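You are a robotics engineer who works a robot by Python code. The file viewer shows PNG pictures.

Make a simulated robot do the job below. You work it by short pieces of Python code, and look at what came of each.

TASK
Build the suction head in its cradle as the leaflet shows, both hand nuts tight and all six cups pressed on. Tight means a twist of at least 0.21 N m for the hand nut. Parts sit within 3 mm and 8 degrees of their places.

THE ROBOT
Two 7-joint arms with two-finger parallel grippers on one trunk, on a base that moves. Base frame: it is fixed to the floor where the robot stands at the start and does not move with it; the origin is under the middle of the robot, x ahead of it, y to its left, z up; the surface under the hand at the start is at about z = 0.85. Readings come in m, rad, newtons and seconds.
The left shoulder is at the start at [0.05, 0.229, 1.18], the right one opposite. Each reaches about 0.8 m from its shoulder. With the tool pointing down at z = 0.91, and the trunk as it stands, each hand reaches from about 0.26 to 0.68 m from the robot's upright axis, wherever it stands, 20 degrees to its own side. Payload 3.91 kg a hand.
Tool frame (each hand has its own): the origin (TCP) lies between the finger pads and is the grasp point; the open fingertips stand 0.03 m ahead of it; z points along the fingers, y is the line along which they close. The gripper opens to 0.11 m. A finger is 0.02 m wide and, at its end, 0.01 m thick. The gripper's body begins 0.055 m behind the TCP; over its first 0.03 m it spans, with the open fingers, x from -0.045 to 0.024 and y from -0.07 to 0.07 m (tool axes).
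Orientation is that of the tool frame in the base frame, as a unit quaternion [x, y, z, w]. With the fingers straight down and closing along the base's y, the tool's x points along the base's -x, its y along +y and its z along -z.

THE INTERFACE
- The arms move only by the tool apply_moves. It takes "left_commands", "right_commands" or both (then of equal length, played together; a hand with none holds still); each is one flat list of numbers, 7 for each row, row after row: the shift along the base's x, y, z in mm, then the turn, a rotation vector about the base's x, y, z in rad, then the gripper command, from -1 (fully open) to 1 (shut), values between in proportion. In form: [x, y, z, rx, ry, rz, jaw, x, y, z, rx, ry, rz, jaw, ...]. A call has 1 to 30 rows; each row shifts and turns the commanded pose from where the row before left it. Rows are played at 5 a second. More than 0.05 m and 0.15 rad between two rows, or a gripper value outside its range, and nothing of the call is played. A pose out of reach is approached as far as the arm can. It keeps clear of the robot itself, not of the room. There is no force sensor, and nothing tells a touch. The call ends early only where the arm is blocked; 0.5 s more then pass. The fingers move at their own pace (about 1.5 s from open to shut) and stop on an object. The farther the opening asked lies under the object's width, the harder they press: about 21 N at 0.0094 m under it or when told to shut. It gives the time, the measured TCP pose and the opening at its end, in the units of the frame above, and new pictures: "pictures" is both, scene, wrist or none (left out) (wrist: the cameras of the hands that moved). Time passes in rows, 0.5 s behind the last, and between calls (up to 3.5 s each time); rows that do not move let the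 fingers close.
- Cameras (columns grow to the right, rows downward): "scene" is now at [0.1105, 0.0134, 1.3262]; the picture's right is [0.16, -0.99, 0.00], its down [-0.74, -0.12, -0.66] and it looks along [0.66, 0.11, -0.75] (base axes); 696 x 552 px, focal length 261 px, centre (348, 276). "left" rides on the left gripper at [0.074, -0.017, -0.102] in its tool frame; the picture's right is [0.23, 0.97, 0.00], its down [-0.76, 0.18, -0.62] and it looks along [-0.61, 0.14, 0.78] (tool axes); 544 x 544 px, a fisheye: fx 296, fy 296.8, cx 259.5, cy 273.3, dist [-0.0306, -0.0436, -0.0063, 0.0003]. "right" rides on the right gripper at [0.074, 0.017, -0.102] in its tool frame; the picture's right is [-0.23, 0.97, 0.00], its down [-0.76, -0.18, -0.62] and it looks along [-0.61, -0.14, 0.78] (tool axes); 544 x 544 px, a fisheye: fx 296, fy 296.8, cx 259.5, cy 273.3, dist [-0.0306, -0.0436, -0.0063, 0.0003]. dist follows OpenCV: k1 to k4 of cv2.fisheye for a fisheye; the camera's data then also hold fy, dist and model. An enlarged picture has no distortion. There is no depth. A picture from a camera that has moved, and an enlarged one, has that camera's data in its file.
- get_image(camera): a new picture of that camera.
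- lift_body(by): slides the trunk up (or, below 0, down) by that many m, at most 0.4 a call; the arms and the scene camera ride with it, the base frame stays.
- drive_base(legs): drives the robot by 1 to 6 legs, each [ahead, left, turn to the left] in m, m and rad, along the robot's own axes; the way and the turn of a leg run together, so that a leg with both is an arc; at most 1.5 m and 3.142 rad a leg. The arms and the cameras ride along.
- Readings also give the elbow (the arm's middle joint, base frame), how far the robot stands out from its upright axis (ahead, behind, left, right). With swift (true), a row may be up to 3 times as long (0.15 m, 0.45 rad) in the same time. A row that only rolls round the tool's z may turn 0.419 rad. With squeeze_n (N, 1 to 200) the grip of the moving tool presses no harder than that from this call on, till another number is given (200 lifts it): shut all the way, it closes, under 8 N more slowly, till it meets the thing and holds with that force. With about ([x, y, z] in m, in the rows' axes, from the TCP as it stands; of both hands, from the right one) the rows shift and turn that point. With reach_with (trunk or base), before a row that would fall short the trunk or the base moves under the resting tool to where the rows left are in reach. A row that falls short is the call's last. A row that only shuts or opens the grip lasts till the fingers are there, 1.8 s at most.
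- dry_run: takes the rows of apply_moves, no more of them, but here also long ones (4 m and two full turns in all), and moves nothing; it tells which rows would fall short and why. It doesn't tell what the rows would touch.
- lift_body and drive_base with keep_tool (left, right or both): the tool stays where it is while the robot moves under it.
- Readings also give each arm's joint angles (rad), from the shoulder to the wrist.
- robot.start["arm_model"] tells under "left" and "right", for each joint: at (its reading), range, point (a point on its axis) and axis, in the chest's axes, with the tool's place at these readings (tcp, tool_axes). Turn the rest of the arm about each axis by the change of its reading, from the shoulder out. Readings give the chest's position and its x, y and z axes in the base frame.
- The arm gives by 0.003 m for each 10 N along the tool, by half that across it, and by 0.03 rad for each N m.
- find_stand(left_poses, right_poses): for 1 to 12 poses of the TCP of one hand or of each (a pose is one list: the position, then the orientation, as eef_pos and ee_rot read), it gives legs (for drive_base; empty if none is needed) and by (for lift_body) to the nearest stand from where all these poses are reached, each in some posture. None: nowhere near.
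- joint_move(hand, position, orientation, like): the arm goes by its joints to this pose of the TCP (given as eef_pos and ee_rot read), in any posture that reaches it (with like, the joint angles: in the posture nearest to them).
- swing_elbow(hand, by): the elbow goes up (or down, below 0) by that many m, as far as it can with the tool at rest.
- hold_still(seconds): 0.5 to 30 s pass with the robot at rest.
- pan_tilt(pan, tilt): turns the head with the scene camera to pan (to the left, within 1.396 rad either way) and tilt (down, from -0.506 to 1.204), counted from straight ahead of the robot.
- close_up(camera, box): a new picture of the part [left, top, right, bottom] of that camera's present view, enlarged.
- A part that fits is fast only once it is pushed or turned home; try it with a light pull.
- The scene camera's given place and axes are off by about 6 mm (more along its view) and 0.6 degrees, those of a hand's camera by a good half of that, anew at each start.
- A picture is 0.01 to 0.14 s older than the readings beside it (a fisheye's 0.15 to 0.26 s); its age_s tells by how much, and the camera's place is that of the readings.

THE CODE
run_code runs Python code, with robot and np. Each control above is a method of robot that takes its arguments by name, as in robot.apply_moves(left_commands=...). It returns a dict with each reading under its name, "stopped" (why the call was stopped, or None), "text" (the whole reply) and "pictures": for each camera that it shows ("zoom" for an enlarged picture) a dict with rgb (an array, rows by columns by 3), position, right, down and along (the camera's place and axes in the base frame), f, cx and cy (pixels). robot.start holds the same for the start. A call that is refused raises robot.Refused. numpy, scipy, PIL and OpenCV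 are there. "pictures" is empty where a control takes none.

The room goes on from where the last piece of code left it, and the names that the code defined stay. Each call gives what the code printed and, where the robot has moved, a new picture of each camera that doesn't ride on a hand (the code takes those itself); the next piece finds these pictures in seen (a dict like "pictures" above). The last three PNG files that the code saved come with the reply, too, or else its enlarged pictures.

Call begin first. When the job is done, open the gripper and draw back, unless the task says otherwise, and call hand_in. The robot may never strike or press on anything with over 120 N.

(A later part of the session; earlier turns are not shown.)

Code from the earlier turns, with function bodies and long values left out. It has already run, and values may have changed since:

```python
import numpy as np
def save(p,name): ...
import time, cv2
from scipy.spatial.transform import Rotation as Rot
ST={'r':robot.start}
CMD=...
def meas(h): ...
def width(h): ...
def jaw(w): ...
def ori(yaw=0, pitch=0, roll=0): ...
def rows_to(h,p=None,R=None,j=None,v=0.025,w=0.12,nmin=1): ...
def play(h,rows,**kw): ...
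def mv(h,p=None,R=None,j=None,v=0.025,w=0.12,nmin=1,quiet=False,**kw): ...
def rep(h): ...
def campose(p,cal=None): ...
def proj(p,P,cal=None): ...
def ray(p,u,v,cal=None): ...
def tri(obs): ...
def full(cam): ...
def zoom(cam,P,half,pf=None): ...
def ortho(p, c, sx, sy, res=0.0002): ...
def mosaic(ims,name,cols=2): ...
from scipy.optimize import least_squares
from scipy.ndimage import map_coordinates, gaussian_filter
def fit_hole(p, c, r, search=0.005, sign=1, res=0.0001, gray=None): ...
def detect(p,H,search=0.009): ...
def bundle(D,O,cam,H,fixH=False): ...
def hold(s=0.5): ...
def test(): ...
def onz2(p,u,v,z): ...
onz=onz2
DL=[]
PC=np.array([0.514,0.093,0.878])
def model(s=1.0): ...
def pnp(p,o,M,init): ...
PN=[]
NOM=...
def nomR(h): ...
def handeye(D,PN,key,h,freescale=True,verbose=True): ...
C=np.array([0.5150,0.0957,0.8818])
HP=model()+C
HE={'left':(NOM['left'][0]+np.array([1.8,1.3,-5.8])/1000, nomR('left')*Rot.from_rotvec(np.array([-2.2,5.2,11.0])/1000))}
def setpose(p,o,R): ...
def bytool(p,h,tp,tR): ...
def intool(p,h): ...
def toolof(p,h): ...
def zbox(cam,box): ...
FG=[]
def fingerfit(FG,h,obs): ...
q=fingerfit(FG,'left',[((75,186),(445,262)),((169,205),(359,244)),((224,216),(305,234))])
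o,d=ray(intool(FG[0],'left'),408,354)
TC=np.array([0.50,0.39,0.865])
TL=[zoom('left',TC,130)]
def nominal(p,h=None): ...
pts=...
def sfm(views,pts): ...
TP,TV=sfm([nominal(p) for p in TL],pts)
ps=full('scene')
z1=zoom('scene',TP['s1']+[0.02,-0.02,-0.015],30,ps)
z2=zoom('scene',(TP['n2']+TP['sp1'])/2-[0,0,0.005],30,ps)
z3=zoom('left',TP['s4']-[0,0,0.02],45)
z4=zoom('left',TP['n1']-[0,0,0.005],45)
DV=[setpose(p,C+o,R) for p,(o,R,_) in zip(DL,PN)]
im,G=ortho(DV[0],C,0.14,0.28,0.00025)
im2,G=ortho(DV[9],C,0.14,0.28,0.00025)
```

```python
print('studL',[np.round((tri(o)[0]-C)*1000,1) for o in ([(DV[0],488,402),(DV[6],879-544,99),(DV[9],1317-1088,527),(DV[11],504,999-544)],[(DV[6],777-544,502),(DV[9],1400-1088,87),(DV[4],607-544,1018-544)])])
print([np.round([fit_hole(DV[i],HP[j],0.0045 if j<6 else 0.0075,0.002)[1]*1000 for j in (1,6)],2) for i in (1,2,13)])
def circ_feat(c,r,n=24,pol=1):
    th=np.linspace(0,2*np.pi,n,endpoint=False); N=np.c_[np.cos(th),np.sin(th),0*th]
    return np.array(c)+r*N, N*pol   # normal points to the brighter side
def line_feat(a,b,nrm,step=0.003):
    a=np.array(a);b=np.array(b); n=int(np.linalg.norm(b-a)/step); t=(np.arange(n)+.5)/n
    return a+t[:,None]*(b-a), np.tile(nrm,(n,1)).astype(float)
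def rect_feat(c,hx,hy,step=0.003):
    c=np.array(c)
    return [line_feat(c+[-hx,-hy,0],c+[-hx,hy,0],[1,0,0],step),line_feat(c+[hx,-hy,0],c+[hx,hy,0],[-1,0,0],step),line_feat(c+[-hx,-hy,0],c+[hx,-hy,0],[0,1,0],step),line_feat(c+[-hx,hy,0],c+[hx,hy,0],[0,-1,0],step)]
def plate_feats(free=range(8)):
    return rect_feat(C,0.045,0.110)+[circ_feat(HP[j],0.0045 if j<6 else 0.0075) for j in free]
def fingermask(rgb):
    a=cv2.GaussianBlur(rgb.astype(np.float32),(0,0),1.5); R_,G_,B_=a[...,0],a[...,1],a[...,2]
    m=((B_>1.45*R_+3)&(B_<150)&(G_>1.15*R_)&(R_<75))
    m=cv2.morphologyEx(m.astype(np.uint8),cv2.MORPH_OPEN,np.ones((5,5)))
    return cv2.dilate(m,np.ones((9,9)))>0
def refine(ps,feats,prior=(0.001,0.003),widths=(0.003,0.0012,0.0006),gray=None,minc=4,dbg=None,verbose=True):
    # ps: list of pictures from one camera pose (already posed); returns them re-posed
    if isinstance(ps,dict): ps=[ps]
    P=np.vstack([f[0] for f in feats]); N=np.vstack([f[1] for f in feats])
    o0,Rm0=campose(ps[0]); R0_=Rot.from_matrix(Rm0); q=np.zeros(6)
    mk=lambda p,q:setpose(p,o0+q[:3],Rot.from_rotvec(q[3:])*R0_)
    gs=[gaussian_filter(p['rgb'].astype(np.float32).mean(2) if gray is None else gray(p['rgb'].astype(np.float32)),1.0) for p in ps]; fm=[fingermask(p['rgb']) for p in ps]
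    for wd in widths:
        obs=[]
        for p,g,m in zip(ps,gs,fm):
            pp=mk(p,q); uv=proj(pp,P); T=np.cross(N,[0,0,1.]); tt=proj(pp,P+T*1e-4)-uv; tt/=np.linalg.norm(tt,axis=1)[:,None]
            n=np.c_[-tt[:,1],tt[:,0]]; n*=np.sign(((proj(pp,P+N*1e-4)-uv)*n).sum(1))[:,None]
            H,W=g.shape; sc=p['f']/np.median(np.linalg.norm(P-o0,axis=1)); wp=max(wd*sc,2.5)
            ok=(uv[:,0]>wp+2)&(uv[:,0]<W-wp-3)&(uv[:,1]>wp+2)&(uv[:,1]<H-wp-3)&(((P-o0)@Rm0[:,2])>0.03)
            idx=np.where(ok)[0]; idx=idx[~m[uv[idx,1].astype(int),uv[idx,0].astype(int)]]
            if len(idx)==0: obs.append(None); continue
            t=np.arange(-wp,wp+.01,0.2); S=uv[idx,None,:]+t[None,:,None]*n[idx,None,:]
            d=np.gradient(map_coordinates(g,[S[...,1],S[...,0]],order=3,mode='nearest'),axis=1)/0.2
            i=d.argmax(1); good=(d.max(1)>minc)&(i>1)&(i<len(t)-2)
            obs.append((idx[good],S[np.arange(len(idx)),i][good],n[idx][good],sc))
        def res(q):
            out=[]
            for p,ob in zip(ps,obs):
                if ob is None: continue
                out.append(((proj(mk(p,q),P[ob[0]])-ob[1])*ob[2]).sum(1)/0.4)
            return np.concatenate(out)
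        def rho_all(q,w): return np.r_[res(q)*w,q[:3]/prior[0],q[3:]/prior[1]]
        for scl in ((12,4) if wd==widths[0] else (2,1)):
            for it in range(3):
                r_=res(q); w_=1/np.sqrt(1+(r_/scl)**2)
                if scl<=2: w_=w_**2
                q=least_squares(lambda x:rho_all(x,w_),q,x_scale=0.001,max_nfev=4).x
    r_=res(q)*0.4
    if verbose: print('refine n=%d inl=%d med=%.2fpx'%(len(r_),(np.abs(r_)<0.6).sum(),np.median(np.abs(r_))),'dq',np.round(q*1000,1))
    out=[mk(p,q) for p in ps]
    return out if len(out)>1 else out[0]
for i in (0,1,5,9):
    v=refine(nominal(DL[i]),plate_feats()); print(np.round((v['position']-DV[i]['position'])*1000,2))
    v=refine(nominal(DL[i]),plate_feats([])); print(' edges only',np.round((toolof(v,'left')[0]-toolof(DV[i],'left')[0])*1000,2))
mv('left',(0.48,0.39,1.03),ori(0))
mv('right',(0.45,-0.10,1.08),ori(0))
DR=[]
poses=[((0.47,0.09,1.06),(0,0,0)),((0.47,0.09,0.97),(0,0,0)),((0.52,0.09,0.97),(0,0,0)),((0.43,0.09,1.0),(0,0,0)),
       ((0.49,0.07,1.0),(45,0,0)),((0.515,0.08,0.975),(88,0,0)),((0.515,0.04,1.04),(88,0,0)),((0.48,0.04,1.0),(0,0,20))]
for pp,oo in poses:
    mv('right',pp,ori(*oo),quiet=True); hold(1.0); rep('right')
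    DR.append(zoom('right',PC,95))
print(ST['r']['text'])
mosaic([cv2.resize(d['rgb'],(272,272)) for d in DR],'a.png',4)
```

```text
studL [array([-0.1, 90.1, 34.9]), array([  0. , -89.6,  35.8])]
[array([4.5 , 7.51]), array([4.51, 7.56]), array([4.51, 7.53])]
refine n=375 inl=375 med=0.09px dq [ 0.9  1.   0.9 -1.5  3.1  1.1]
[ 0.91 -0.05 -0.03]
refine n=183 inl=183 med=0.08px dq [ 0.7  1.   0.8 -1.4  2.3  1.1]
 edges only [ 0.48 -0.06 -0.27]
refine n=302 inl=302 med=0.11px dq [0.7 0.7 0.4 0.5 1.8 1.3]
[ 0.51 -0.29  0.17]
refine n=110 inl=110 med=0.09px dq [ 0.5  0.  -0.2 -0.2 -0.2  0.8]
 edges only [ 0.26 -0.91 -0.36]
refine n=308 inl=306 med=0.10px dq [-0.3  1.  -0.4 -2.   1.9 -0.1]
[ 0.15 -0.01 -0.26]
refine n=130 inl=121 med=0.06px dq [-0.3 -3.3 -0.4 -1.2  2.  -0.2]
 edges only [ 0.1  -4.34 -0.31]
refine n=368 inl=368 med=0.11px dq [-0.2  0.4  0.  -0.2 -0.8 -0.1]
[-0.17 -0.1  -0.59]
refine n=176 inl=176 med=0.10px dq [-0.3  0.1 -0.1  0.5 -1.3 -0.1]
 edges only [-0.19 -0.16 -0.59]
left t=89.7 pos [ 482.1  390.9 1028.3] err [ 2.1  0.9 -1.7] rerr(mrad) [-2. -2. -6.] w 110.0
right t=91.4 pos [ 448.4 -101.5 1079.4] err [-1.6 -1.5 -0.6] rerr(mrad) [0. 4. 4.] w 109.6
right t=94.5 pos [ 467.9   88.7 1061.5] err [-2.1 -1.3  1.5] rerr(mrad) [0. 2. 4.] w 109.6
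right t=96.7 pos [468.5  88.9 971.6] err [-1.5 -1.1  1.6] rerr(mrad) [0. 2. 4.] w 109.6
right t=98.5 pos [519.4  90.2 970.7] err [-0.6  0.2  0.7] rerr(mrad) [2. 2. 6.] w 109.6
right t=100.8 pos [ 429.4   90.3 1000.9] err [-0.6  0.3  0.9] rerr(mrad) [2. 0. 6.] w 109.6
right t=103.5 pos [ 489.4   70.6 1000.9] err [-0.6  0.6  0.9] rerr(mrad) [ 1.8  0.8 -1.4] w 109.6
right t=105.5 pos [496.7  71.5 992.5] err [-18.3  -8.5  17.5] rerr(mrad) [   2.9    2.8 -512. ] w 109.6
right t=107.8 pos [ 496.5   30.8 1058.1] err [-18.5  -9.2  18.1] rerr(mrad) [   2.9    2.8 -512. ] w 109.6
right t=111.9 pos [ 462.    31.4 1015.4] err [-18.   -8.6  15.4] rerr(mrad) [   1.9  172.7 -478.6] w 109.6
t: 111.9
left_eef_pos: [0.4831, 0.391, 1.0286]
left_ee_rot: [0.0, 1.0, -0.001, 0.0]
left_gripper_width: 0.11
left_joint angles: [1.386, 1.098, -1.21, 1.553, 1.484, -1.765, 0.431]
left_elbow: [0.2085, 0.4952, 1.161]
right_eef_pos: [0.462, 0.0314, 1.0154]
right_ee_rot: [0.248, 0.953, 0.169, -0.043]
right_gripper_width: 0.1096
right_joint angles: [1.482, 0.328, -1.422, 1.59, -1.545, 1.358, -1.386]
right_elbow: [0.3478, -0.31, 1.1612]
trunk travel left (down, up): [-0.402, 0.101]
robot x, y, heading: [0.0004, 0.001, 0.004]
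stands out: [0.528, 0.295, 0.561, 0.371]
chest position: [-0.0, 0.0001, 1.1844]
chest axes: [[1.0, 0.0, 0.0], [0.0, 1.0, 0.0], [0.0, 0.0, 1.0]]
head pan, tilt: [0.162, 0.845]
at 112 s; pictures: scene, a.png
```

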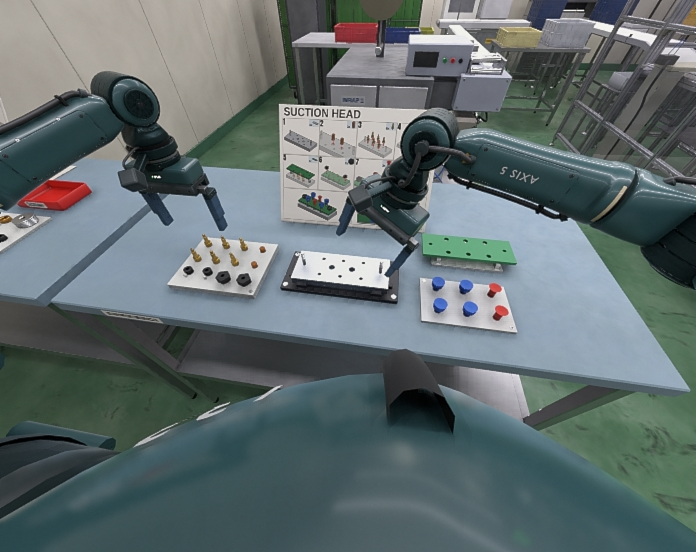

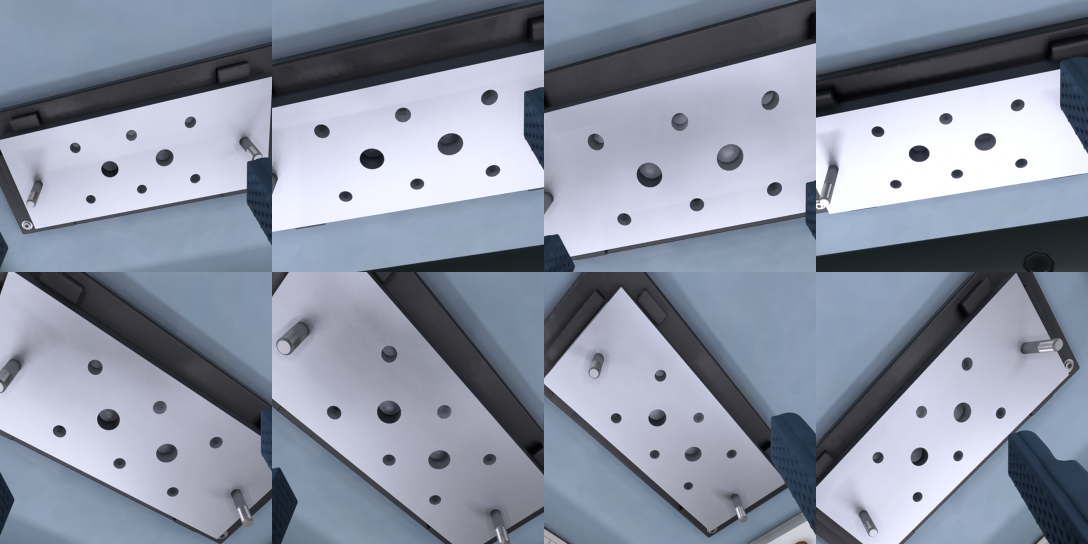

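```python
class Short(Exception): pass
def sync(h): CMD[h]['p'],CMD[h]['R']=meas(h)
def play(h,rows,tol=0.008,rtol=0.05,**kw):
    r=None
    for i in range(0,len(rows),30):
        ch=rows[i:i+30]
        r=robot.apply_moves(**{h+'_commands':[float(x) for row in ch for x in row]},**kw)
        ST['r']=r
        for row in ch:
            CMD[h]['p']=CMD[h]['p']+np.array(row[:3])/1000; CMD[h]['R']=Rot.from_rotvec(row[3:6])*CMD[h]['R']; CMD[h]['j']=row[6]
        mp,mR=meas(h)
        extra=[l for l in r['text'].split('\n') if not l.startswith(('t:','left_','right_','left joints','right joints','trunk travel','robot x','stands out','chest ','head pan'))]
        if extra: print('NOTE',extra)
        if r['stopped'] or np.linalg.norm(mp-CMD[h]['p'])>tol or (mR*CMD[h]['R'].inv()).magnitude()>rtol or any('short' in l for l in extra):
            print('STOPPED',r['stopped']); rep(h); sync(h); raise Short()
    return r
sync('right')
poses=[((0.49,0.10,1.0),(-45,0,0)),((0.515,0.10,0.98),(-88,0,0)),((0.515,0.15,1.04),(-88,0,0)),((0.52,0.09,1.0),(0,20,0)),((0.48,0.14,1.0),(0,0,-15)),((0.47,0.09,0.99),(0,0,0))]
mv('left',(0.44,0.42,1.05),ori(0))
for pp,oo in poses:
    mv('right',pp,ori(*oo),quiet=True); hold(1.0); rep('right')
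    DR.append(zoom('right',PC,95))
FGR=[]
for wv in (0.06,0.03,0.012,0.0):
    mv('right',j=jaw(wv),quiet=True); hold(1.0)
    FGR.append(zbox('right',[180,150,340,310]))
mv('right',j=-1)
OR=[detect(p,HP,0.012) for p in DR]; print([len(o) for o in OR])
PNR=[]
for p,o in zip(DR,OR):
    oo,Rm=campose(p); PNR.append(pnp(p,o,model(),(oo-C,Rm)))
print([round(float(x[2]),3) for x in PNR])
for key in ('cam','tcp'):
    handeye(DR,PNR,key,'right',True,False); handeye(DR,PNR,key,'right',False,False)
mosaic(FGR,'a.png',2)
```

```text
left t=113.0 pos [ 443.2  418.9 1048.2] err [ 3.2 -1.1 -1.8] rerr(mrad) [-2. -2.  0.] w 110.0
right t=115.2 pos [ 488.8  101.4 1001.3] err [-1.2  1.4  1.3] rerr(mrad) [-1.5 -3.7  3.2] w 109.6
right t=117.9 pos [515.3 101.1 981.5] err [0.3 1.1 1.5] rerr(mrad) [1.3 4.3 4.7] w 109.6
NOTE ['right hand out of reach, approached as far as the arm can: row 4 (row 4: joint 2 at its end (1 is at the shoulder); short by 0.007 m and 0.0 rad)']
STOPPED None
right t=119.2 pos [ 516.1  146.6 1035.9] err [ 1.1 -3.4 -4.1] rerr(mrad) [-1.5  4.2  4.7] w 109.6
Traceback (most recent call last):
  File "code16", line 22, in <module>
    mv('right',pp,ori(*oo),quiet=True); hold(1.0); rep('right')
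    ~~^^^^^^^^^^^^^^^^^^^^^^^^^^^^^^^^
  File "code4", line 34, in mv
    r=play(h,rows,**kw)
  File "code16", line 16, in play
    print('STOPPED',r['stopped']); rep(h); sync(h); raise Short()
                                                    ^^^^^^^^^^^^^
Short
at 119 s; pictures: scene, 202_zoom.png, 206_zoom.png
```

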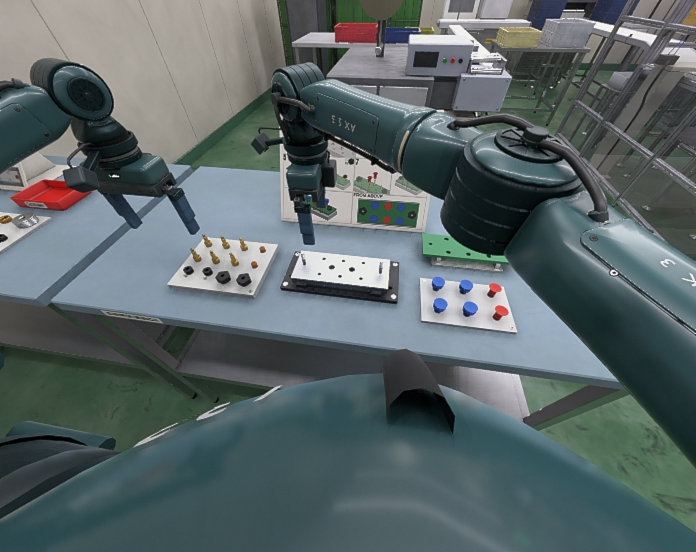

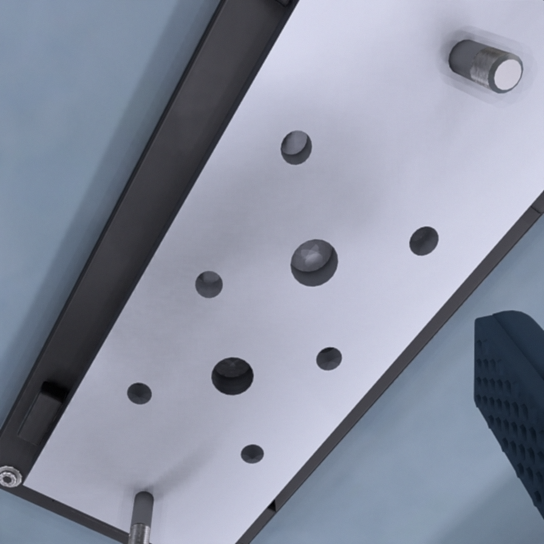

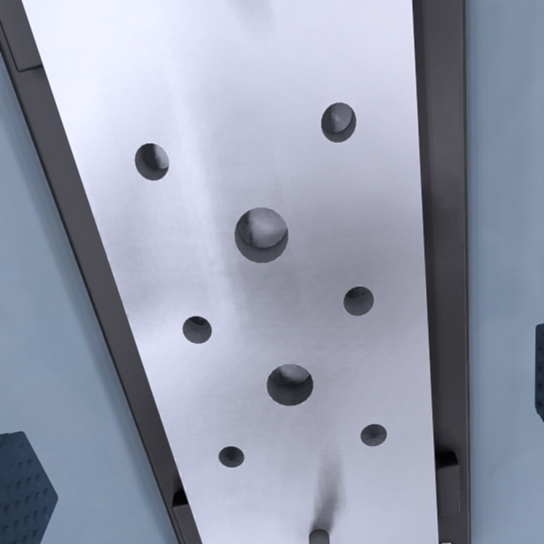

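```python
hold(1.0); DR.append(zoom('right',PC,95))
poses=[((0.49,0.09,1.02),(-40,0,0)),((0.51,0.07,1.0),(0,20,0)),((0.47,0.10,1.0),(0,0,-12)),((0.47,0.08,0.99),(0,0,0))]
for pp,oo in poses:
    mv('right',pp,ori(*oo),quiet=True); hold(1.0); rep('right')
    DR.append(zoom('right',PC,95))
FGR=[]
for wv in (0.06,0.03,0.012,0.0):
    mv('right',j=jaw(wv),quiet=True); hold(1.0)
    FGR.append(zbox('right',[180,150,340,310]))
mv('right',j=-1)
OR=[detect(p,HP,0.012) for p in DR]; print([len(o) for o in OR])
PNR=[]
for p,o in zip(DR,OR):
    oo,Rm=campose(p); PNR.append(pnp(p,o,model(),(oo-C,Rm)))
print([round(float(x[2]),3) for x in PNR])
for key in ('cam','tcp'):
    handeye(DR,PNR,key,'right',True,False); handeye(DR,PNR,key,'right',False,False)
mosaic(FGR,'a.png',2)
```

```text
right t=123.0 pos [ 488.2   91.  1018.7] err [-1.8  1.  -1.3] rerr(mrad) [ 1.9 -0.7 -6.1] w 109.6
right t=125.7 pos [ 508.9   70.6 1000.2] err [-1.1  0.6  0.2] rerr(mrad) [ 1.3  2.6 -4.3] w 109.6
right t=128.0 pos [469.1  98.2 999. ] err [-0.9 -1.8 -1. ] rerr(mrad) [ 7.1  1.4 -6.2] w 109.6
right t=129.7 pos [468.7  79.4 989.7] err [-1.3 -0.6 -0.3] rerr(mrad) [ 6.  2. -4.] w 109.6
right t=138.6 pos [468.7  79.4 989.7] err [-1.3 -0.6 -0.3] rerr(mrad) [ 6.  2. -4.] w 110.2
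[8, 8, 8, 8, 8, 8, 8, 8, 8, 8, 8, 8, 8, 8, 8]
[0.016, 0.015, 0.028, 0.011, 0.024, 0.031, 0.021, 0.024, 0.015, 0.028, 0.03, 0.023, 0.033, 0.02, 0.02]
cam [   2.87    0.63   -0.21   -0.13   -4.34   -3.13  514.66   97.27  882.16   -0.11   -0.06   -2.57 1002.  ] rms [0.6  0.46 0.41 0.8  0.84 1.13]
cam [   2.65    0.6     0.27   -0.13   -4.38   -3.09  514.65   97.24  882.14   -0.12   -0.06   -2.62 1000.  ] rms [0.59 0.46 0.43 0.8  0.84 1.13]
tcp [  2.05   0.37   1.5    0.96  -3.96  -6.28 514.92  96.29 880.68   1.07  -0.36  -2.28 999.36] rms [0.58 0.55 0.55 0.99 0.68 1.04]
tcp [   2.12    0.38    1.35    0.96   -3.95   -6.3   514.92   96.3   880.69    1.07   -0.36   -2.26 1000.  ] rms [0.59 0.55 0.55 0.99 0.68 1.04]
at 139 s; pictures: scene, a.png
```

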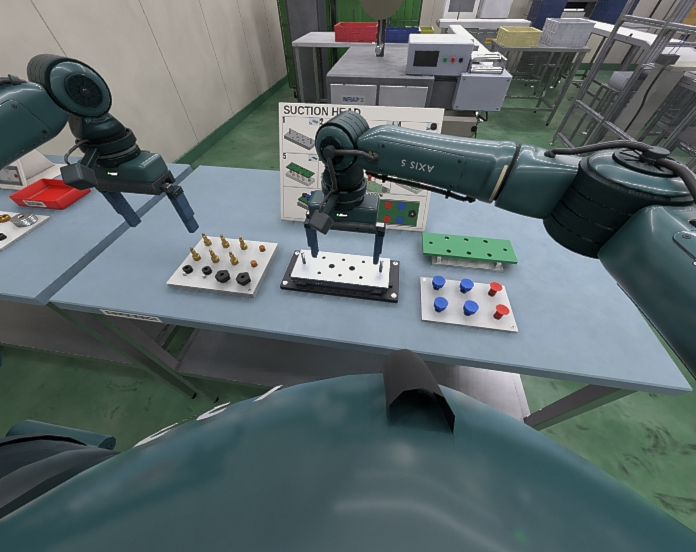

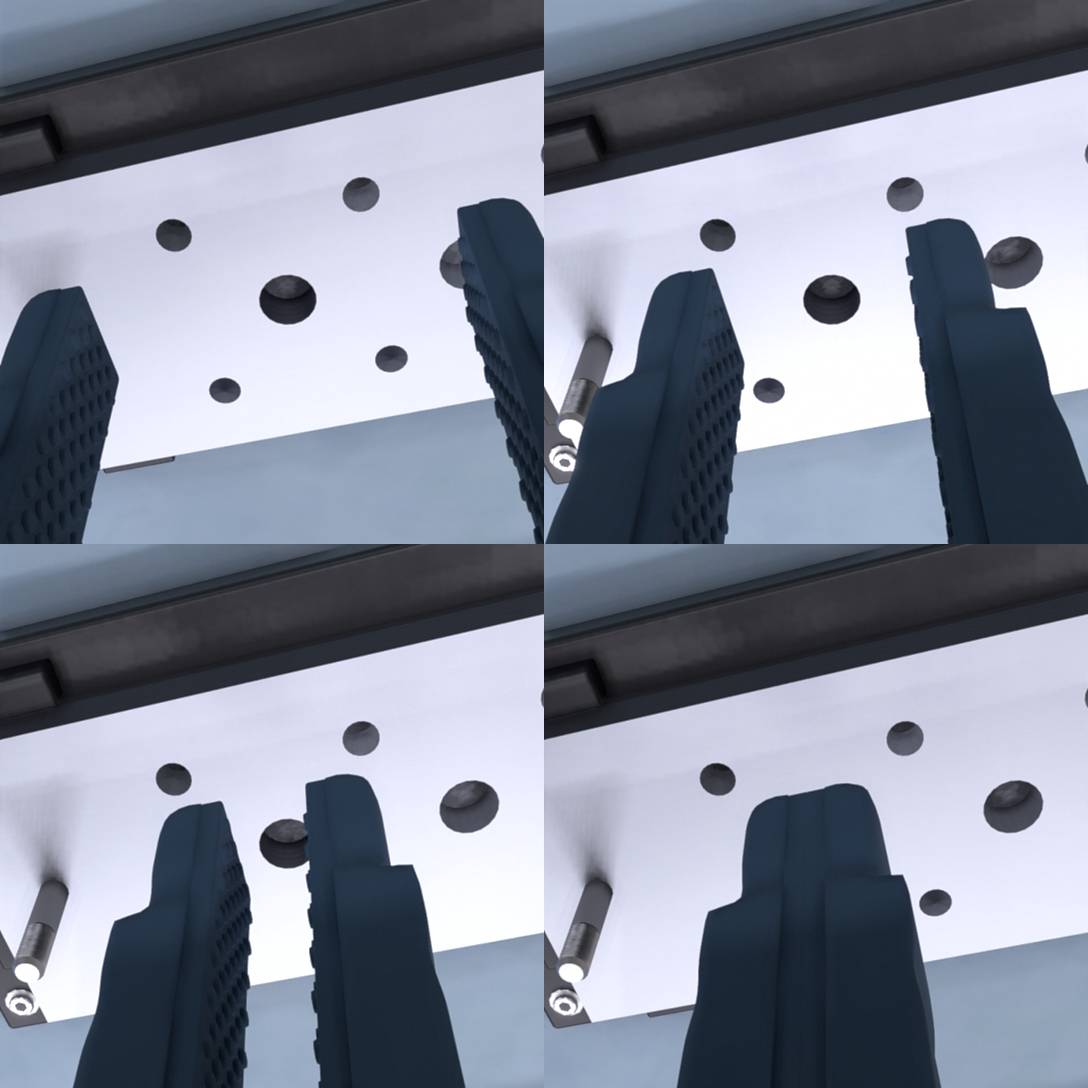

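```python
HE['right']=(NOM['right'][0]+np.array([2.4,0.5,0.5])/1000, nomR('right')*Rot.from_rotvec(np.array([0.4,-4.1,-4.7])/1000))
q=fingerfit(FGR,'right',[((81,287),(457,209)),((712-544,268),(905-544,228)),((221,801-544),(305,783-544))])
o,d=ray(intool(FGR[0],'right'),118,380); print('far corner',(o+d*(q[1]-0.0299-q[3]-o[1])/d[1])*1000)
def nominal(p,h=None):
    h=h or p['cam']
    oo,Rm=campose(p,np.zeros(6)); tR=Rot.from_matrix(Rm)*nomR(h).inv(); tp=oo-tR.apply(NOM[h][0])
    p2,R2=p['tcp']
    tp=(tp+p2)/2
    tR=Rot.from_rotvec((R2*tR.inv()).as_rotvec()*0.4)*tR
    q=bytool(p,h,tp,tR); q['hand']=h; return q
mv('right',(0.46,-0.19,1.02),ori(0)); hold(1.0)
UC=np.array([0.48,-0.19,0.875]); GC=np.array([0.635,-0.2,0.885])
TR=[zoom('right',UC,110)]
mv('right',(0.49,-0.21,1.0),ori(70)); hold(1.0); TR.append(zoom('right',UC,110))
mv('right',(0.49,-0.17,1.0),ori(-80)); hold(1.0); TR.append(zoom('right',UC,110))
mv('right',(0.62,-0.19,1.04),ori(-85)); hold(1.0); TG=[zoom('right',GC,120)]
mv('right',(0.60,-0.21,1.04),ori(0)); hold(1.0); TG.append(zoom('right',GC,120))
mv('right',(0.62,-0.22,1.04),ori(70)); hold(1.0); TG.append(zoom('right',GC,120))
print(ST['r']['text'])
mosaic(TR+TG,'a.png',3)
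```

```text
[ 9.66  0.13 29.53  0.83] [-0.3 -0.3 -0.2 -1.   0.3  0.3 -0.3  0.1  0.   0.3  0.5  0.6]
far corner [ -9.07098652 -30.60275261  28.56159886]
right t=141.3 pos [ 459.2 -190.2 1019.8] err [-0.8 -0.2 -0.2] rerr(mrad) [ 8.  2. -4.] w 110.2
NOTE ['right hand out of reach, approached as far as the arm can: row 8 (row 8: joint 7 at its end (1 is at the shoulder); short by 0.003 m and 0.087 rad)']
STOPPED None
right t=144.1 pos [ 478.4 -202.2 1005.7] err [-11.6   7.8   5.7] rerr(mrad) [   0.8   12.9 -420.6] w 110.2
Traceback (most recent call last):
  File "code18", line 15, in <module>
    mv('right',(0.49,-0.21,1.0),ori(70)); hold(1.0); TR.append(zoom('right',UC,110))
    ~~^^^^^^^^^^^^^^^^^^^^^^^^^^^^^^^^^^
  File "code4", line 34, in mv
    r=play(h,rows,**kw)
  File "code16", line 16, in play
    print('STOPPED',r['stopped']); rep(h); sync(h); raise Short()
                                                    ^^^^^^^^^^^^^
Short
at 144 s; pictures: scene, 245_zoom.png
```

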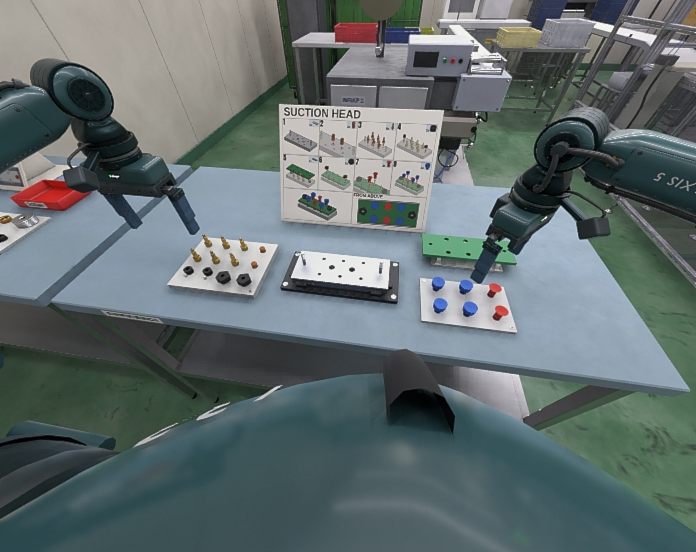

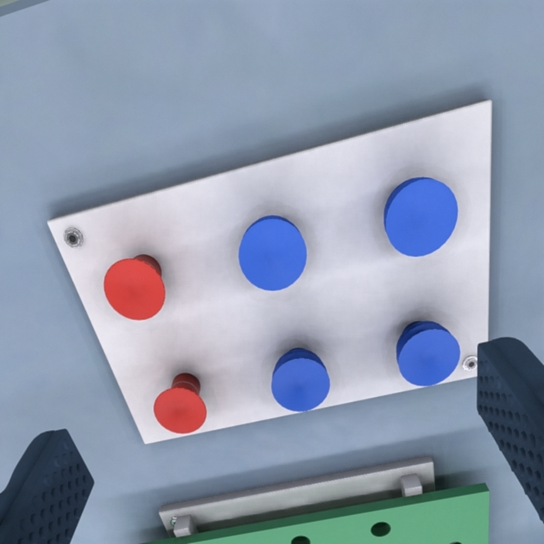

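```python
print([p['w'] for p in FG],[p['w'] for p in FGR])
for F in (FG,FGR):
    for p,wv in zip(F,(0.06,0.03,0.012,0)): p['w']=wv
q=fingerfit(FG,'left',[((75,186),(445,262)),((169,205),(359,244)),((224,216),(305,234))])
q=fingerfit(FGR,'right',[((81,287),(457,209)),((712-544,268),(905-544,228)),((221,801-544),(305,783-544))])
hold(1.0); TR.append(zoom('right',UC,110))
mv('right',(0.49,-0.17,1.0),ori(-80)); hold(1.0); TR.append(zoom('right',UC,110))
mv('right',(0.62,-0.19,1.04),ori(-85)); hold(1.0); TG=[zoom('right',GC,120)]
mv('right',(0.60,-0.21,1.04),ori(0)); hold(1.0); TG.append(zoom('right',GC,120))
mv('right',(0.60,-0.23,1.04),ori(35)); hold(1.0); TG.append(zoom('right',GC,120))
print(ST['r']['text'])
mosaic(TR+TG,'a.png',3)
```

```text
[0.0598, 0.0298, 0.0124, 0.0] [0.06, 0.0299, 0.0122, 0.0]
[10.1  -0.08 27.78  0.79] [-0.4 -0.3 -0.3 -0.   0.   0.2 -0.4  0.3  0.3  0.6  0.8 -0.6]
[ 9.44  0.07 29.97  0.91] [-0.1 -0.4 -0.4 -1.  -0.1  0.4  0.1 -0.   0.3  0.3  0.2  0.7]
right t=149.4 pos [ 490.3 -170.5 1000.9] err [ 0.3 -0.5  0.9] rerr(mrad) [-5.1  9.5 -3.2] w 110.2
right t=152.0 pos [ 618.3 -188.9 1039.4] err [-1.7  1.1 -0.6] rerr(mrad) [-3.3 11.2  3.3] w 110.2
right t=156.0 pos [ 601.1 -209.5 1039.8] err [ 1.1  0.5 -0.2] rerr(mrad) [-10.  -2.   0.] w 110.2
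NOTE ['right hand out of reach, approached as far as the arm can: row 5 (row 5: joint 7 at its end (1 is at the shoulder); short by 0.003 m and 0.105 rad)']
STOPPED None
right t=158.3 pos [ 599.9 -221.8 1040.4] err [-0.1  8.2  0.4] rerr(mrad) [  -3.9   -7.5 -208.2] w 110.2
Traceback (most recent call last):
  File "code19", line 11, in <module>
    mv('right',(0.60,-0.23,1.04),ori(35)); hold(1.0); TG.append(zoom('right',GC,120))
    ~~^^^^^^^^^^^^^^^^^^^^^^^^^^^^^^^^^^^
  File "code4", line 34, in mv
    r=play(h,rows,**kw)
  File "code16", line 16, in play
    print('STOPPED',r['stopped']); rep(h); sync(h); raise Short()
                                                    ^^^^^^^^^^^^^
Short
at 158 s; pictures: scene, 254_zoom.png, 258_zoom.png, 262_zoom.png
```

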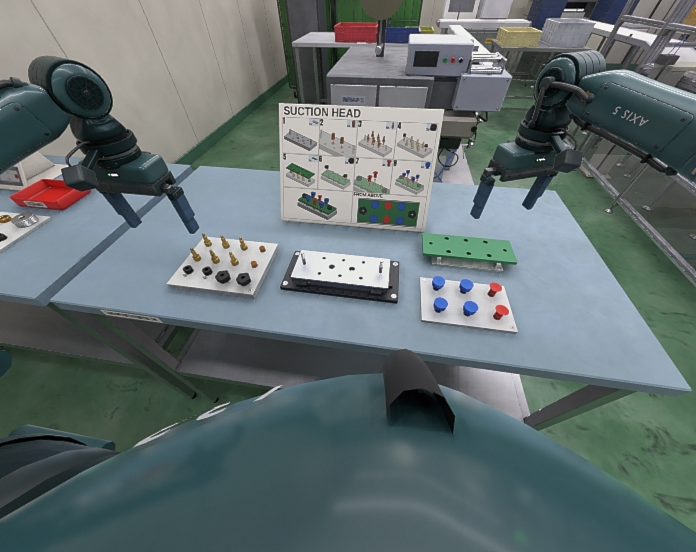

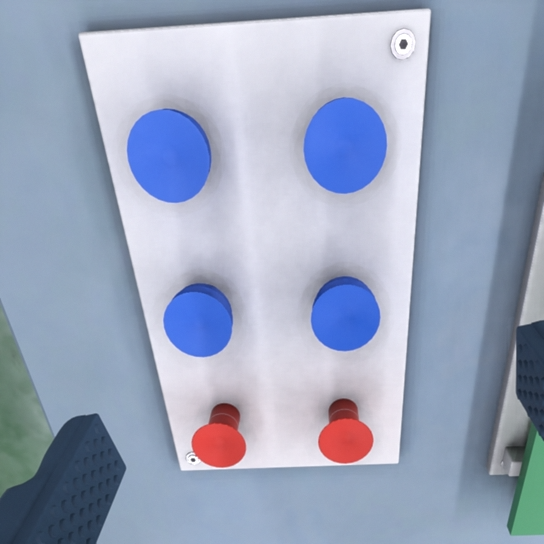

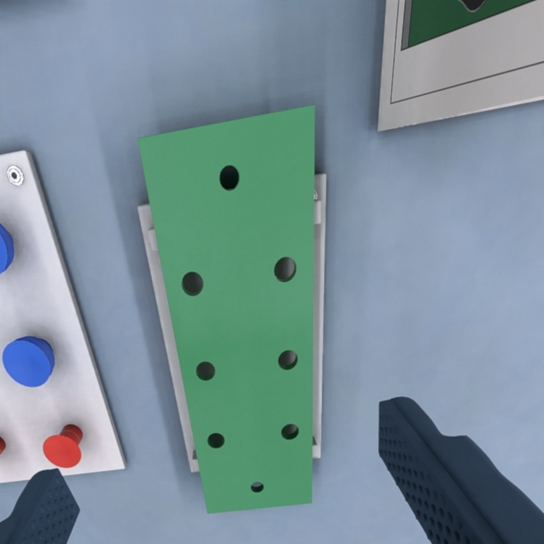

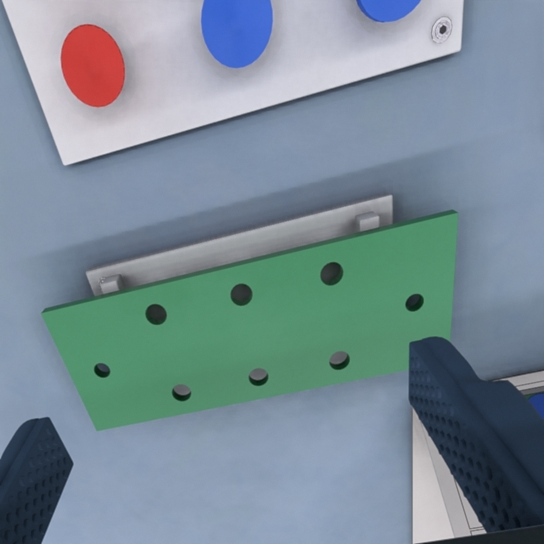

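```python
hold(0.6); TG.append(zoom('right',GC,120))
mv('right',(0.45,-0.22,1.05),ori(0))
TIP={'left':np.array([0.00066,-0.0001,0.0278]),'right':np.array([0,0.0001,0.030])}
TCN=np.array([0.5050,0.3852,0.8653])
def tray_feats(): return rect_feat(TCN,0.085,0.105)
def look(h,P,halves=(130,45),rest=0.7):
    if rest: hold(rest)
    pf=full(h); pn=nominal(pf)
    out=[]
    for hf in halves:
        Q=P
        if isinstance(hf,tuple): Q,hf=hf
        z=zoom(h,Q,hf,pn); out.append(setpose(z,pn['position'],Rot.from_matrix(campose(pn)[1])))
    return out
def basis(a):
    a=np.array(a,float); a/=np.linalg.norm(a); u=np.cross([0,1.,0],a); u/=np.linalg.norm(u); return u,np.cross(a,u),a
TH=np.linspace(0,2*np.pi,64,endpoint=False)
def hulls(p,base,axis,prof):
    u,v,a=basis(axis); ring=np.cos(TH)[:,None]*u+np.sin(TH)[:,None]*v
    cs=[proj(p,base+a*z/1000+ring*r/1000) for z,r in prof]; out=[]
    for i in range(len(prof)-1):
        if abs(prof[i][0]-prof[i+1][0])<1e-6: continue
        pts=np.vstack([cs[i],cs[i+1]]); idx=cv2.convexHull(pts.astype(np.float32),returnPoints=False).ravel(); out.append(pts[idx])
    return out
def sdist(hs,X):
    best=np.full(len(X),1e9)
    for V in hs:
        E=np.roll(V,-1,0)-V; L=np.linalg.norm(E,axis=1); k=L>1e-6; n=np.c_[E[k,1],-E[k,0]]/L[k,None]; V_=V[k]
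        if ((V.mean(0)-V_)*n).sum(1).mean()>0: n=-n
        best=np.minimum(best,(X@n.T-(V_*n).sum(1)).max(1))
    return best
def overlay(p,items,scale=1,pts=None):
    im=cv2.resize(p['rgb'],None,fx=scale,fy=scale,interpolation=cv2.INTER_CUBIC).copy()
    for base,axis,prof in items:
        m=np.zeros(im.shape[:2],np.uint8)
        for V in hulls(p,np.array(base),axis,prof): cv2.fillPoly(m,[np.round(((V+.5)*scale-.5)*16).astype(np.int32)],255,cv2.LINE_8,4)
        e=cv2.morphologyEx(m,cv2.MORPH_GRADIENT,np.array([[0,1,0],[1,1,0],[0,0,0]],np.uint8))>0; im[e]=(0,255,0)
    if pts is not None:
        for x,y in pts[::4]: cv2.circle(im,(int(round((x+.5)*scale-.5)),int(round((y+.5)*scale-.5))),1,(255,0,255),-1)
    return im
SCORE={'warm':lambda a:(a[...,0]-a[...,2]),
       'red':lambda a:(a[...,0]-a[...,1]),
       'blue':lambda a:(a[...,2]-a[...,1]),
       'dark':lambda a:-a.mean(2)}
def contour(p,base,axis,prof,kind,thr,band=0.004,usefm=True):
    a=p['rgb'].astype(np.float32); s=gaussian_filter(SCORE[kind](a),0.7); K=3
    S=cv2.resize(s,None,fx=K,fy=K,interpolation=cv2.INTER_CUBIC)
    cs,_=cv2.findContours((S>thr).astype(np.uint8),cv2.RETR_EXTERNAL,cv2.CHAIN_APPROX_NONE)
    cs=[c[:,0,:] for c in cs if len(c)>150]
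    if not cs: return np.zeros((0,2))
    X=(np.vstack(cs)[::3]+.5)/K-.5; H,W=s.shape
    X=X[(X[:,0]>3)&(X[:,0]<W-4)&(X[:,1]>3)&(X[:,1]<H-4)]
    if usefm:
        fm=cv2.dilate(fingermask(p['rgb']).astype(np.uint8),np.ones((7,7)))>0; X=X[~fm[X[:,1].astype(int),X[:,0].astype(int)]]
    sc=p['f']/np.linalg.norm(np.array(base)-p['position'])
    return X[np.abs(sdist(hulls(p,np.array(base),axis,prof),X))<band*sc]
def fit_part(views,base,axis,prof,kind,thr,free='xy',prior={},proffn=None,pq=(),band=0.004,usefm=True,verbose=True):
    # free: subset of x y z a b (a,b: tilt about x,y)
    if isinstance(views,dict): views=[views]
    base=np.array(base,float); axis=np.array(axis,float); pq=np.array(pq,float)
    def unpack(q):
        d=dict(zip(free,q)); b=base+np.array([d.get(k,0) for k in 'xyz'])/1000
        ax=Rot.from_rotvec([d.get('a',0)*0.01,d.get('b',0)*0.01,0]).apply(axis)
        return b,ax,(proffn(*q[len(free):]) if proffn else prof),d
    q=np.r_[np.zeros(len(free)),pq]
    for bd,fs in ((band,6),(band/3,1.0)):
        b,ax,pr,_=unpack(q); Xs=[contour(p,b,ax,pr,kind,thr,bd,usefm) for p in views]
        def res(q):
            b,ax,pr,d=unpack(q)
            return np.concatenate([sdist(hulls(p,b,ax,pr),X) for p,X in zip(views,Xs)]+[np.full(20,d[k]/s*0.5) for k,s in prior.items()])
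        s=least_squares(res,q,loss='cauchy',f_scale=fs,diff_step=None,x_scale=1.0,max_nfev=25); q=s.x
    b,ax,pr,d=unpack(q)
    if verbose: print('fit n',[len(X) for X in Xs],'med %.2f px'%np.median(np.abs(s.fun)),'base',np.round(b*1000,2),'axis',np.round(ax,3),np.round(q[len(free):],2))
    return b,ax,pr,Xs
mv('left',(0.503,0.310,0.96),ori(0),j=jaw(0.034))
V1=refine(look('left',TP['p1'],((TCN,130),45)),tray_feats())
mv('left',(0.503,0.310,0.92),ori(0))
V2=refine(look('left',TP['p1'],((TCN,150),45)),tray_feats())
plugfn=lambda r,h,c:[(0,r),(h-c,r),(h,r-c)]
b,ax,pr,Xs=fit_part([V1[1],V2[1]],[0.505,0.3102,TCN[2]],[0,0,1],None,'warm',35,'xy',proffn=plugfn,pq=(7,8.5,1))
mosaic([V1[0],V2[0],overlay(V1[1],[(b,ax,pr)],1,Xs[0]),overlay(V2[1],[(b,ax,pr)],1,Xs[1])],'a.png')
```

```text
right t=160.7 pos [ 450.1 -221.1 1048.9] err [ 0.1 -1.1 -1.1] rerr(mrad) [-4. -2.  2.] w 110.2
left t=162.5 pos [506.1 310.7 956.3] err [ 3.1  0.7 -3.7] rerr(mrad) [ 0.  4. -2.] w 34.5
refine n=212 inl=208 med=0.08px dq [ 0.3 -0.6  0.3  1.2 -0.1  0.5]
left t=164.0 pos [506.9 311.  918.9] err [ 3.9  1.  -1.1] rerr(mrad) [ 0.  4. -2.] w 34.5
refine n=194 inl=171 med=0.10px dq [-0.4 -1.3 -1.9  7.   3.  -0.5]
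fit n [389, 486] med 0.74 px base [503.75 309.97 865.3 ] axis [0. 0. 1.] [ 6.88 11.7   0.16]
at 165 s; pictures: scene, a.png
```

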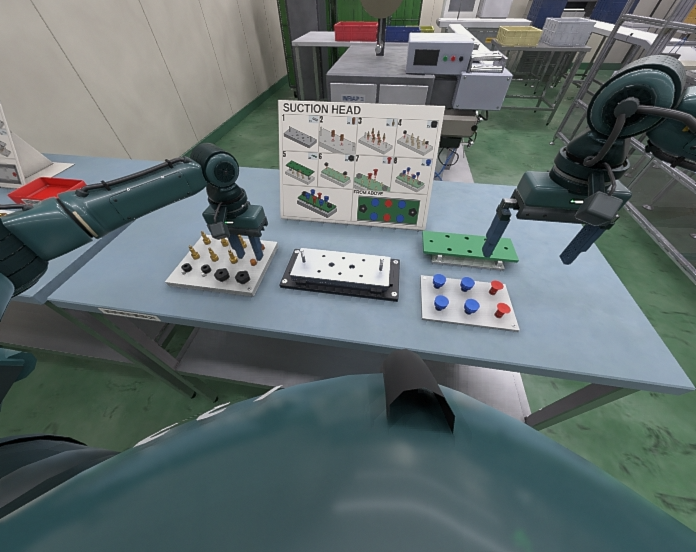

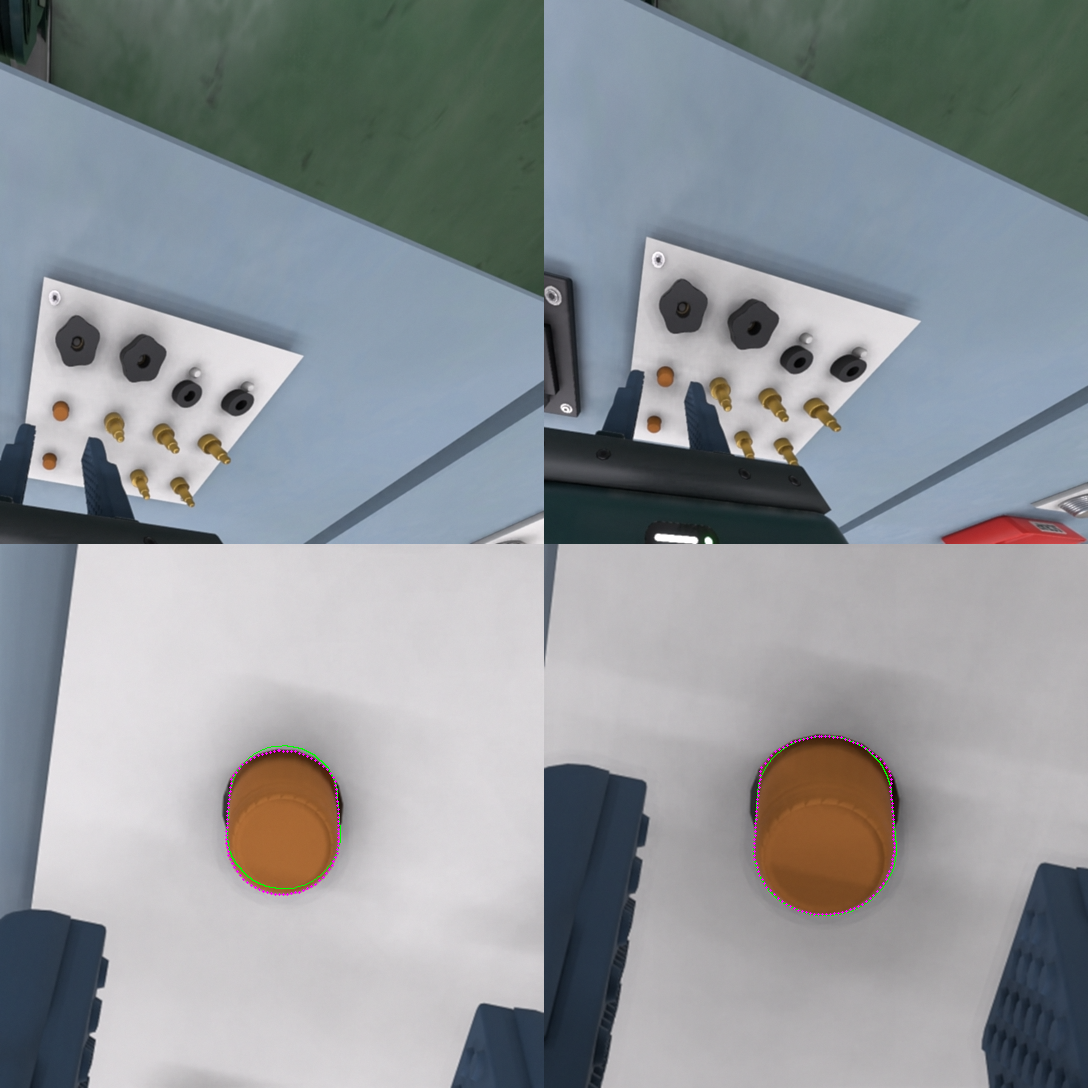

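```python
def refine(ps,feats,prior=(0.0005,0.0013),widths=(0.003,0.0012,0.0006),gray=None,minc=3,sig=0.05,verbose=True,ret=None):
    if isinstance(ps,dict): ps=[ps]
    P=np.vstack([f[0] for f in feats]); N=np.vstack([f[1] for f in feats])
    o0,Rm0=campose(ps[0]); R0_=Rot.from_matrix(Rm0); q=np.zeros(6)
    mk=lambda p,q:setpose(p,o0+q[:3],Rot.from_rotvec(q[3:])*R0_)
    gs=[gaussian_filter(p['rgb'].astype(np.float32).mean(2) if gray is None else gray(p['rgb'].astype(np.float32)),1.0) for p in ps]; fm=[fingermask(p['rgb']) for p in ps]
    for wd in widths:
        obs=[]
        for p,g,m in zip(ps,gs,fm):
            pp=mk(p,q); uv=proj(pp,P); T=np.cross(N,[0,0,1.]); tt=proj(pp,P+T*1e-4)-uv; tt/=np.linalg.norm(tt,axis=1)[:,None]
            n=np.c_[-tt[:,1],tt[:,0]]; dn=((proj(pp,P+N*1e-4)-uv)*n).sum(1); n*=np.sign(dn)[:,None]
            H,W=g.shape; sc=p['f']/np.median(np.linalg.norm(P-o0,axis=1)); wp=max(wd*sc,2.5)
            ok=(uv[:,0]>wp+2)&(uv[:,0]<W-wp-3)&(uv[:,1]>wp+2)&(uv[:,1]<H-wp-3)&(((P-o0)@Rm0[:,2])>0.03)
            idx=np.where(ok)[0]; idx=idx[~m[uv[idx,1].astype(int),uv[idx,0].astype(int)]]
            if len(idx)==0: obs.append(None); continue
            t=np.arange(-wp,wp+.01,0.2); S=uv[idx,None,:]+t[None,:,None]*n[idx,None,:]
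            d=np.gradient(map_coordinates(g,[S[...,1],S[...,0]],order=3,mode='nearest'),axis=1)/0.2
            i=d.argmax(1); good=(d.max(1)>minc)&(i>1)&(i<len(t)-2)
            obs.append((idx[good],S[np.arange(len(idx)),i][good],n[idx][good],sc/1000))
        def res(q): # mm
            return np.concatenate([((proj(mk(p,q),P[ob[0]])-ob[1])*ob[2]).sum(1)/ob[3] for p,ob in zip(ps,obs) if ob is not None])
        for scl in ((1.5,0.5) if wd==widths[0] else (0.25,0.12)):
            for it in range(3):
                r_=res(q); w_=1/np.sqrt(1+(r_/scl)**2)
                if scl<=0.3: w_=w_**2
                w_=w_/(sig*np.sqrt(max(len(r_),16)/16))
                q=least_squares(lambda x:np.r_[res(x)*w_,x[:3]/prior[0],x[3:]/prior[1]],q,x_scale=0.001,max_nfev=4).x
    r_=res(q)
    if verbose: print('refine n=%d inl=%d med=%.3fmm'%(len(r_),(np.abs(r_)<0.15).sum(),np.median(np.abs(r_))),'dq',np.round(q*1000,1))
    out=[mk(p,q) for p in ps]
    return out if len(out)>1 else out[0]
def correct(h,view,p_des,R_des,dz=None,**kw):
    tp,tR=toolof(view,h)
    e=np.array(p_des)-tp; er=R_des*tR.inv()
    print('  tool',np.round(tp*1000,2),'corr',np.round(e*1000,2),np.round(er.as_rotvec()*1000,1))
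    return mv(h,CMD[h]['p']+e,er*CMD[h]['R'],quiet=True,**kw)
def looktray(P):
    V=look('left',P,(((0.45,P[1]+0.03,TCN[2]),85),((0.50,P[1],TCN[2]),100),45))
    return refine(V,tray_feats())
V=looktray(TP['p1'])
b,ax,pr,Xs=fit_part(V[2],[0.505,0.3102,TCN[2]],[0,0,1],None,'warm',35,'xy',proffn=lambda r,h:[(0,r),(h-1,r),(h,r-1)],pq=(7,10))
des=np.array([b[0]+TIP['left'][0],b[1],TCN[2]+0.0015+TIP['left'][2]])
correct('left',V[0],des+[0,0,0.006],ori(0),v=0.01)
V=looktray(TP['p1'])
b,ax,pr,Xs=fit_part(V[2],[0.505,0.3102,TCN[2]],[0,0,1],None,'warm',35,'xy',proffn=lambda r,h:[(0,r),(h-1,r),(h,r-1)],pq=(7,10))
print(toolof(V[0],'left')[0]*1000)
mosaic([V[0],V[1],overlay(V[2],[(b,ax,pr)],1,Xs[0]),zoom('scene',b,30)],'a.png')
```

```text
refine n=81 inl=81 med=0.032mm dq [-0.6 -0.2  0.1 -0.4  1.  -0. ]
fit n [487] med 0.44 px base [504.53 310.2  865.3 ] axis [0. 0. 1.] [ 6.93 12.92]
  tool [505.18 310.22 917.9 ] corr [  0.02  -0.01 -17.3 ] [-0.8 -4.8  1.7]
refine n=62 inl=62 med=0.005mm dq [-0.1 -0.4  0.  -0.5  0.2 -0.1]
fit n [546] med 0.46 px base [504.82 310.27 865.3 ] axis [0. 0. 1.] [ 6.93 12.88]
[505.13694247 309.73274398 901.09019502]
at 167 s; pictures: scene, a.png
```

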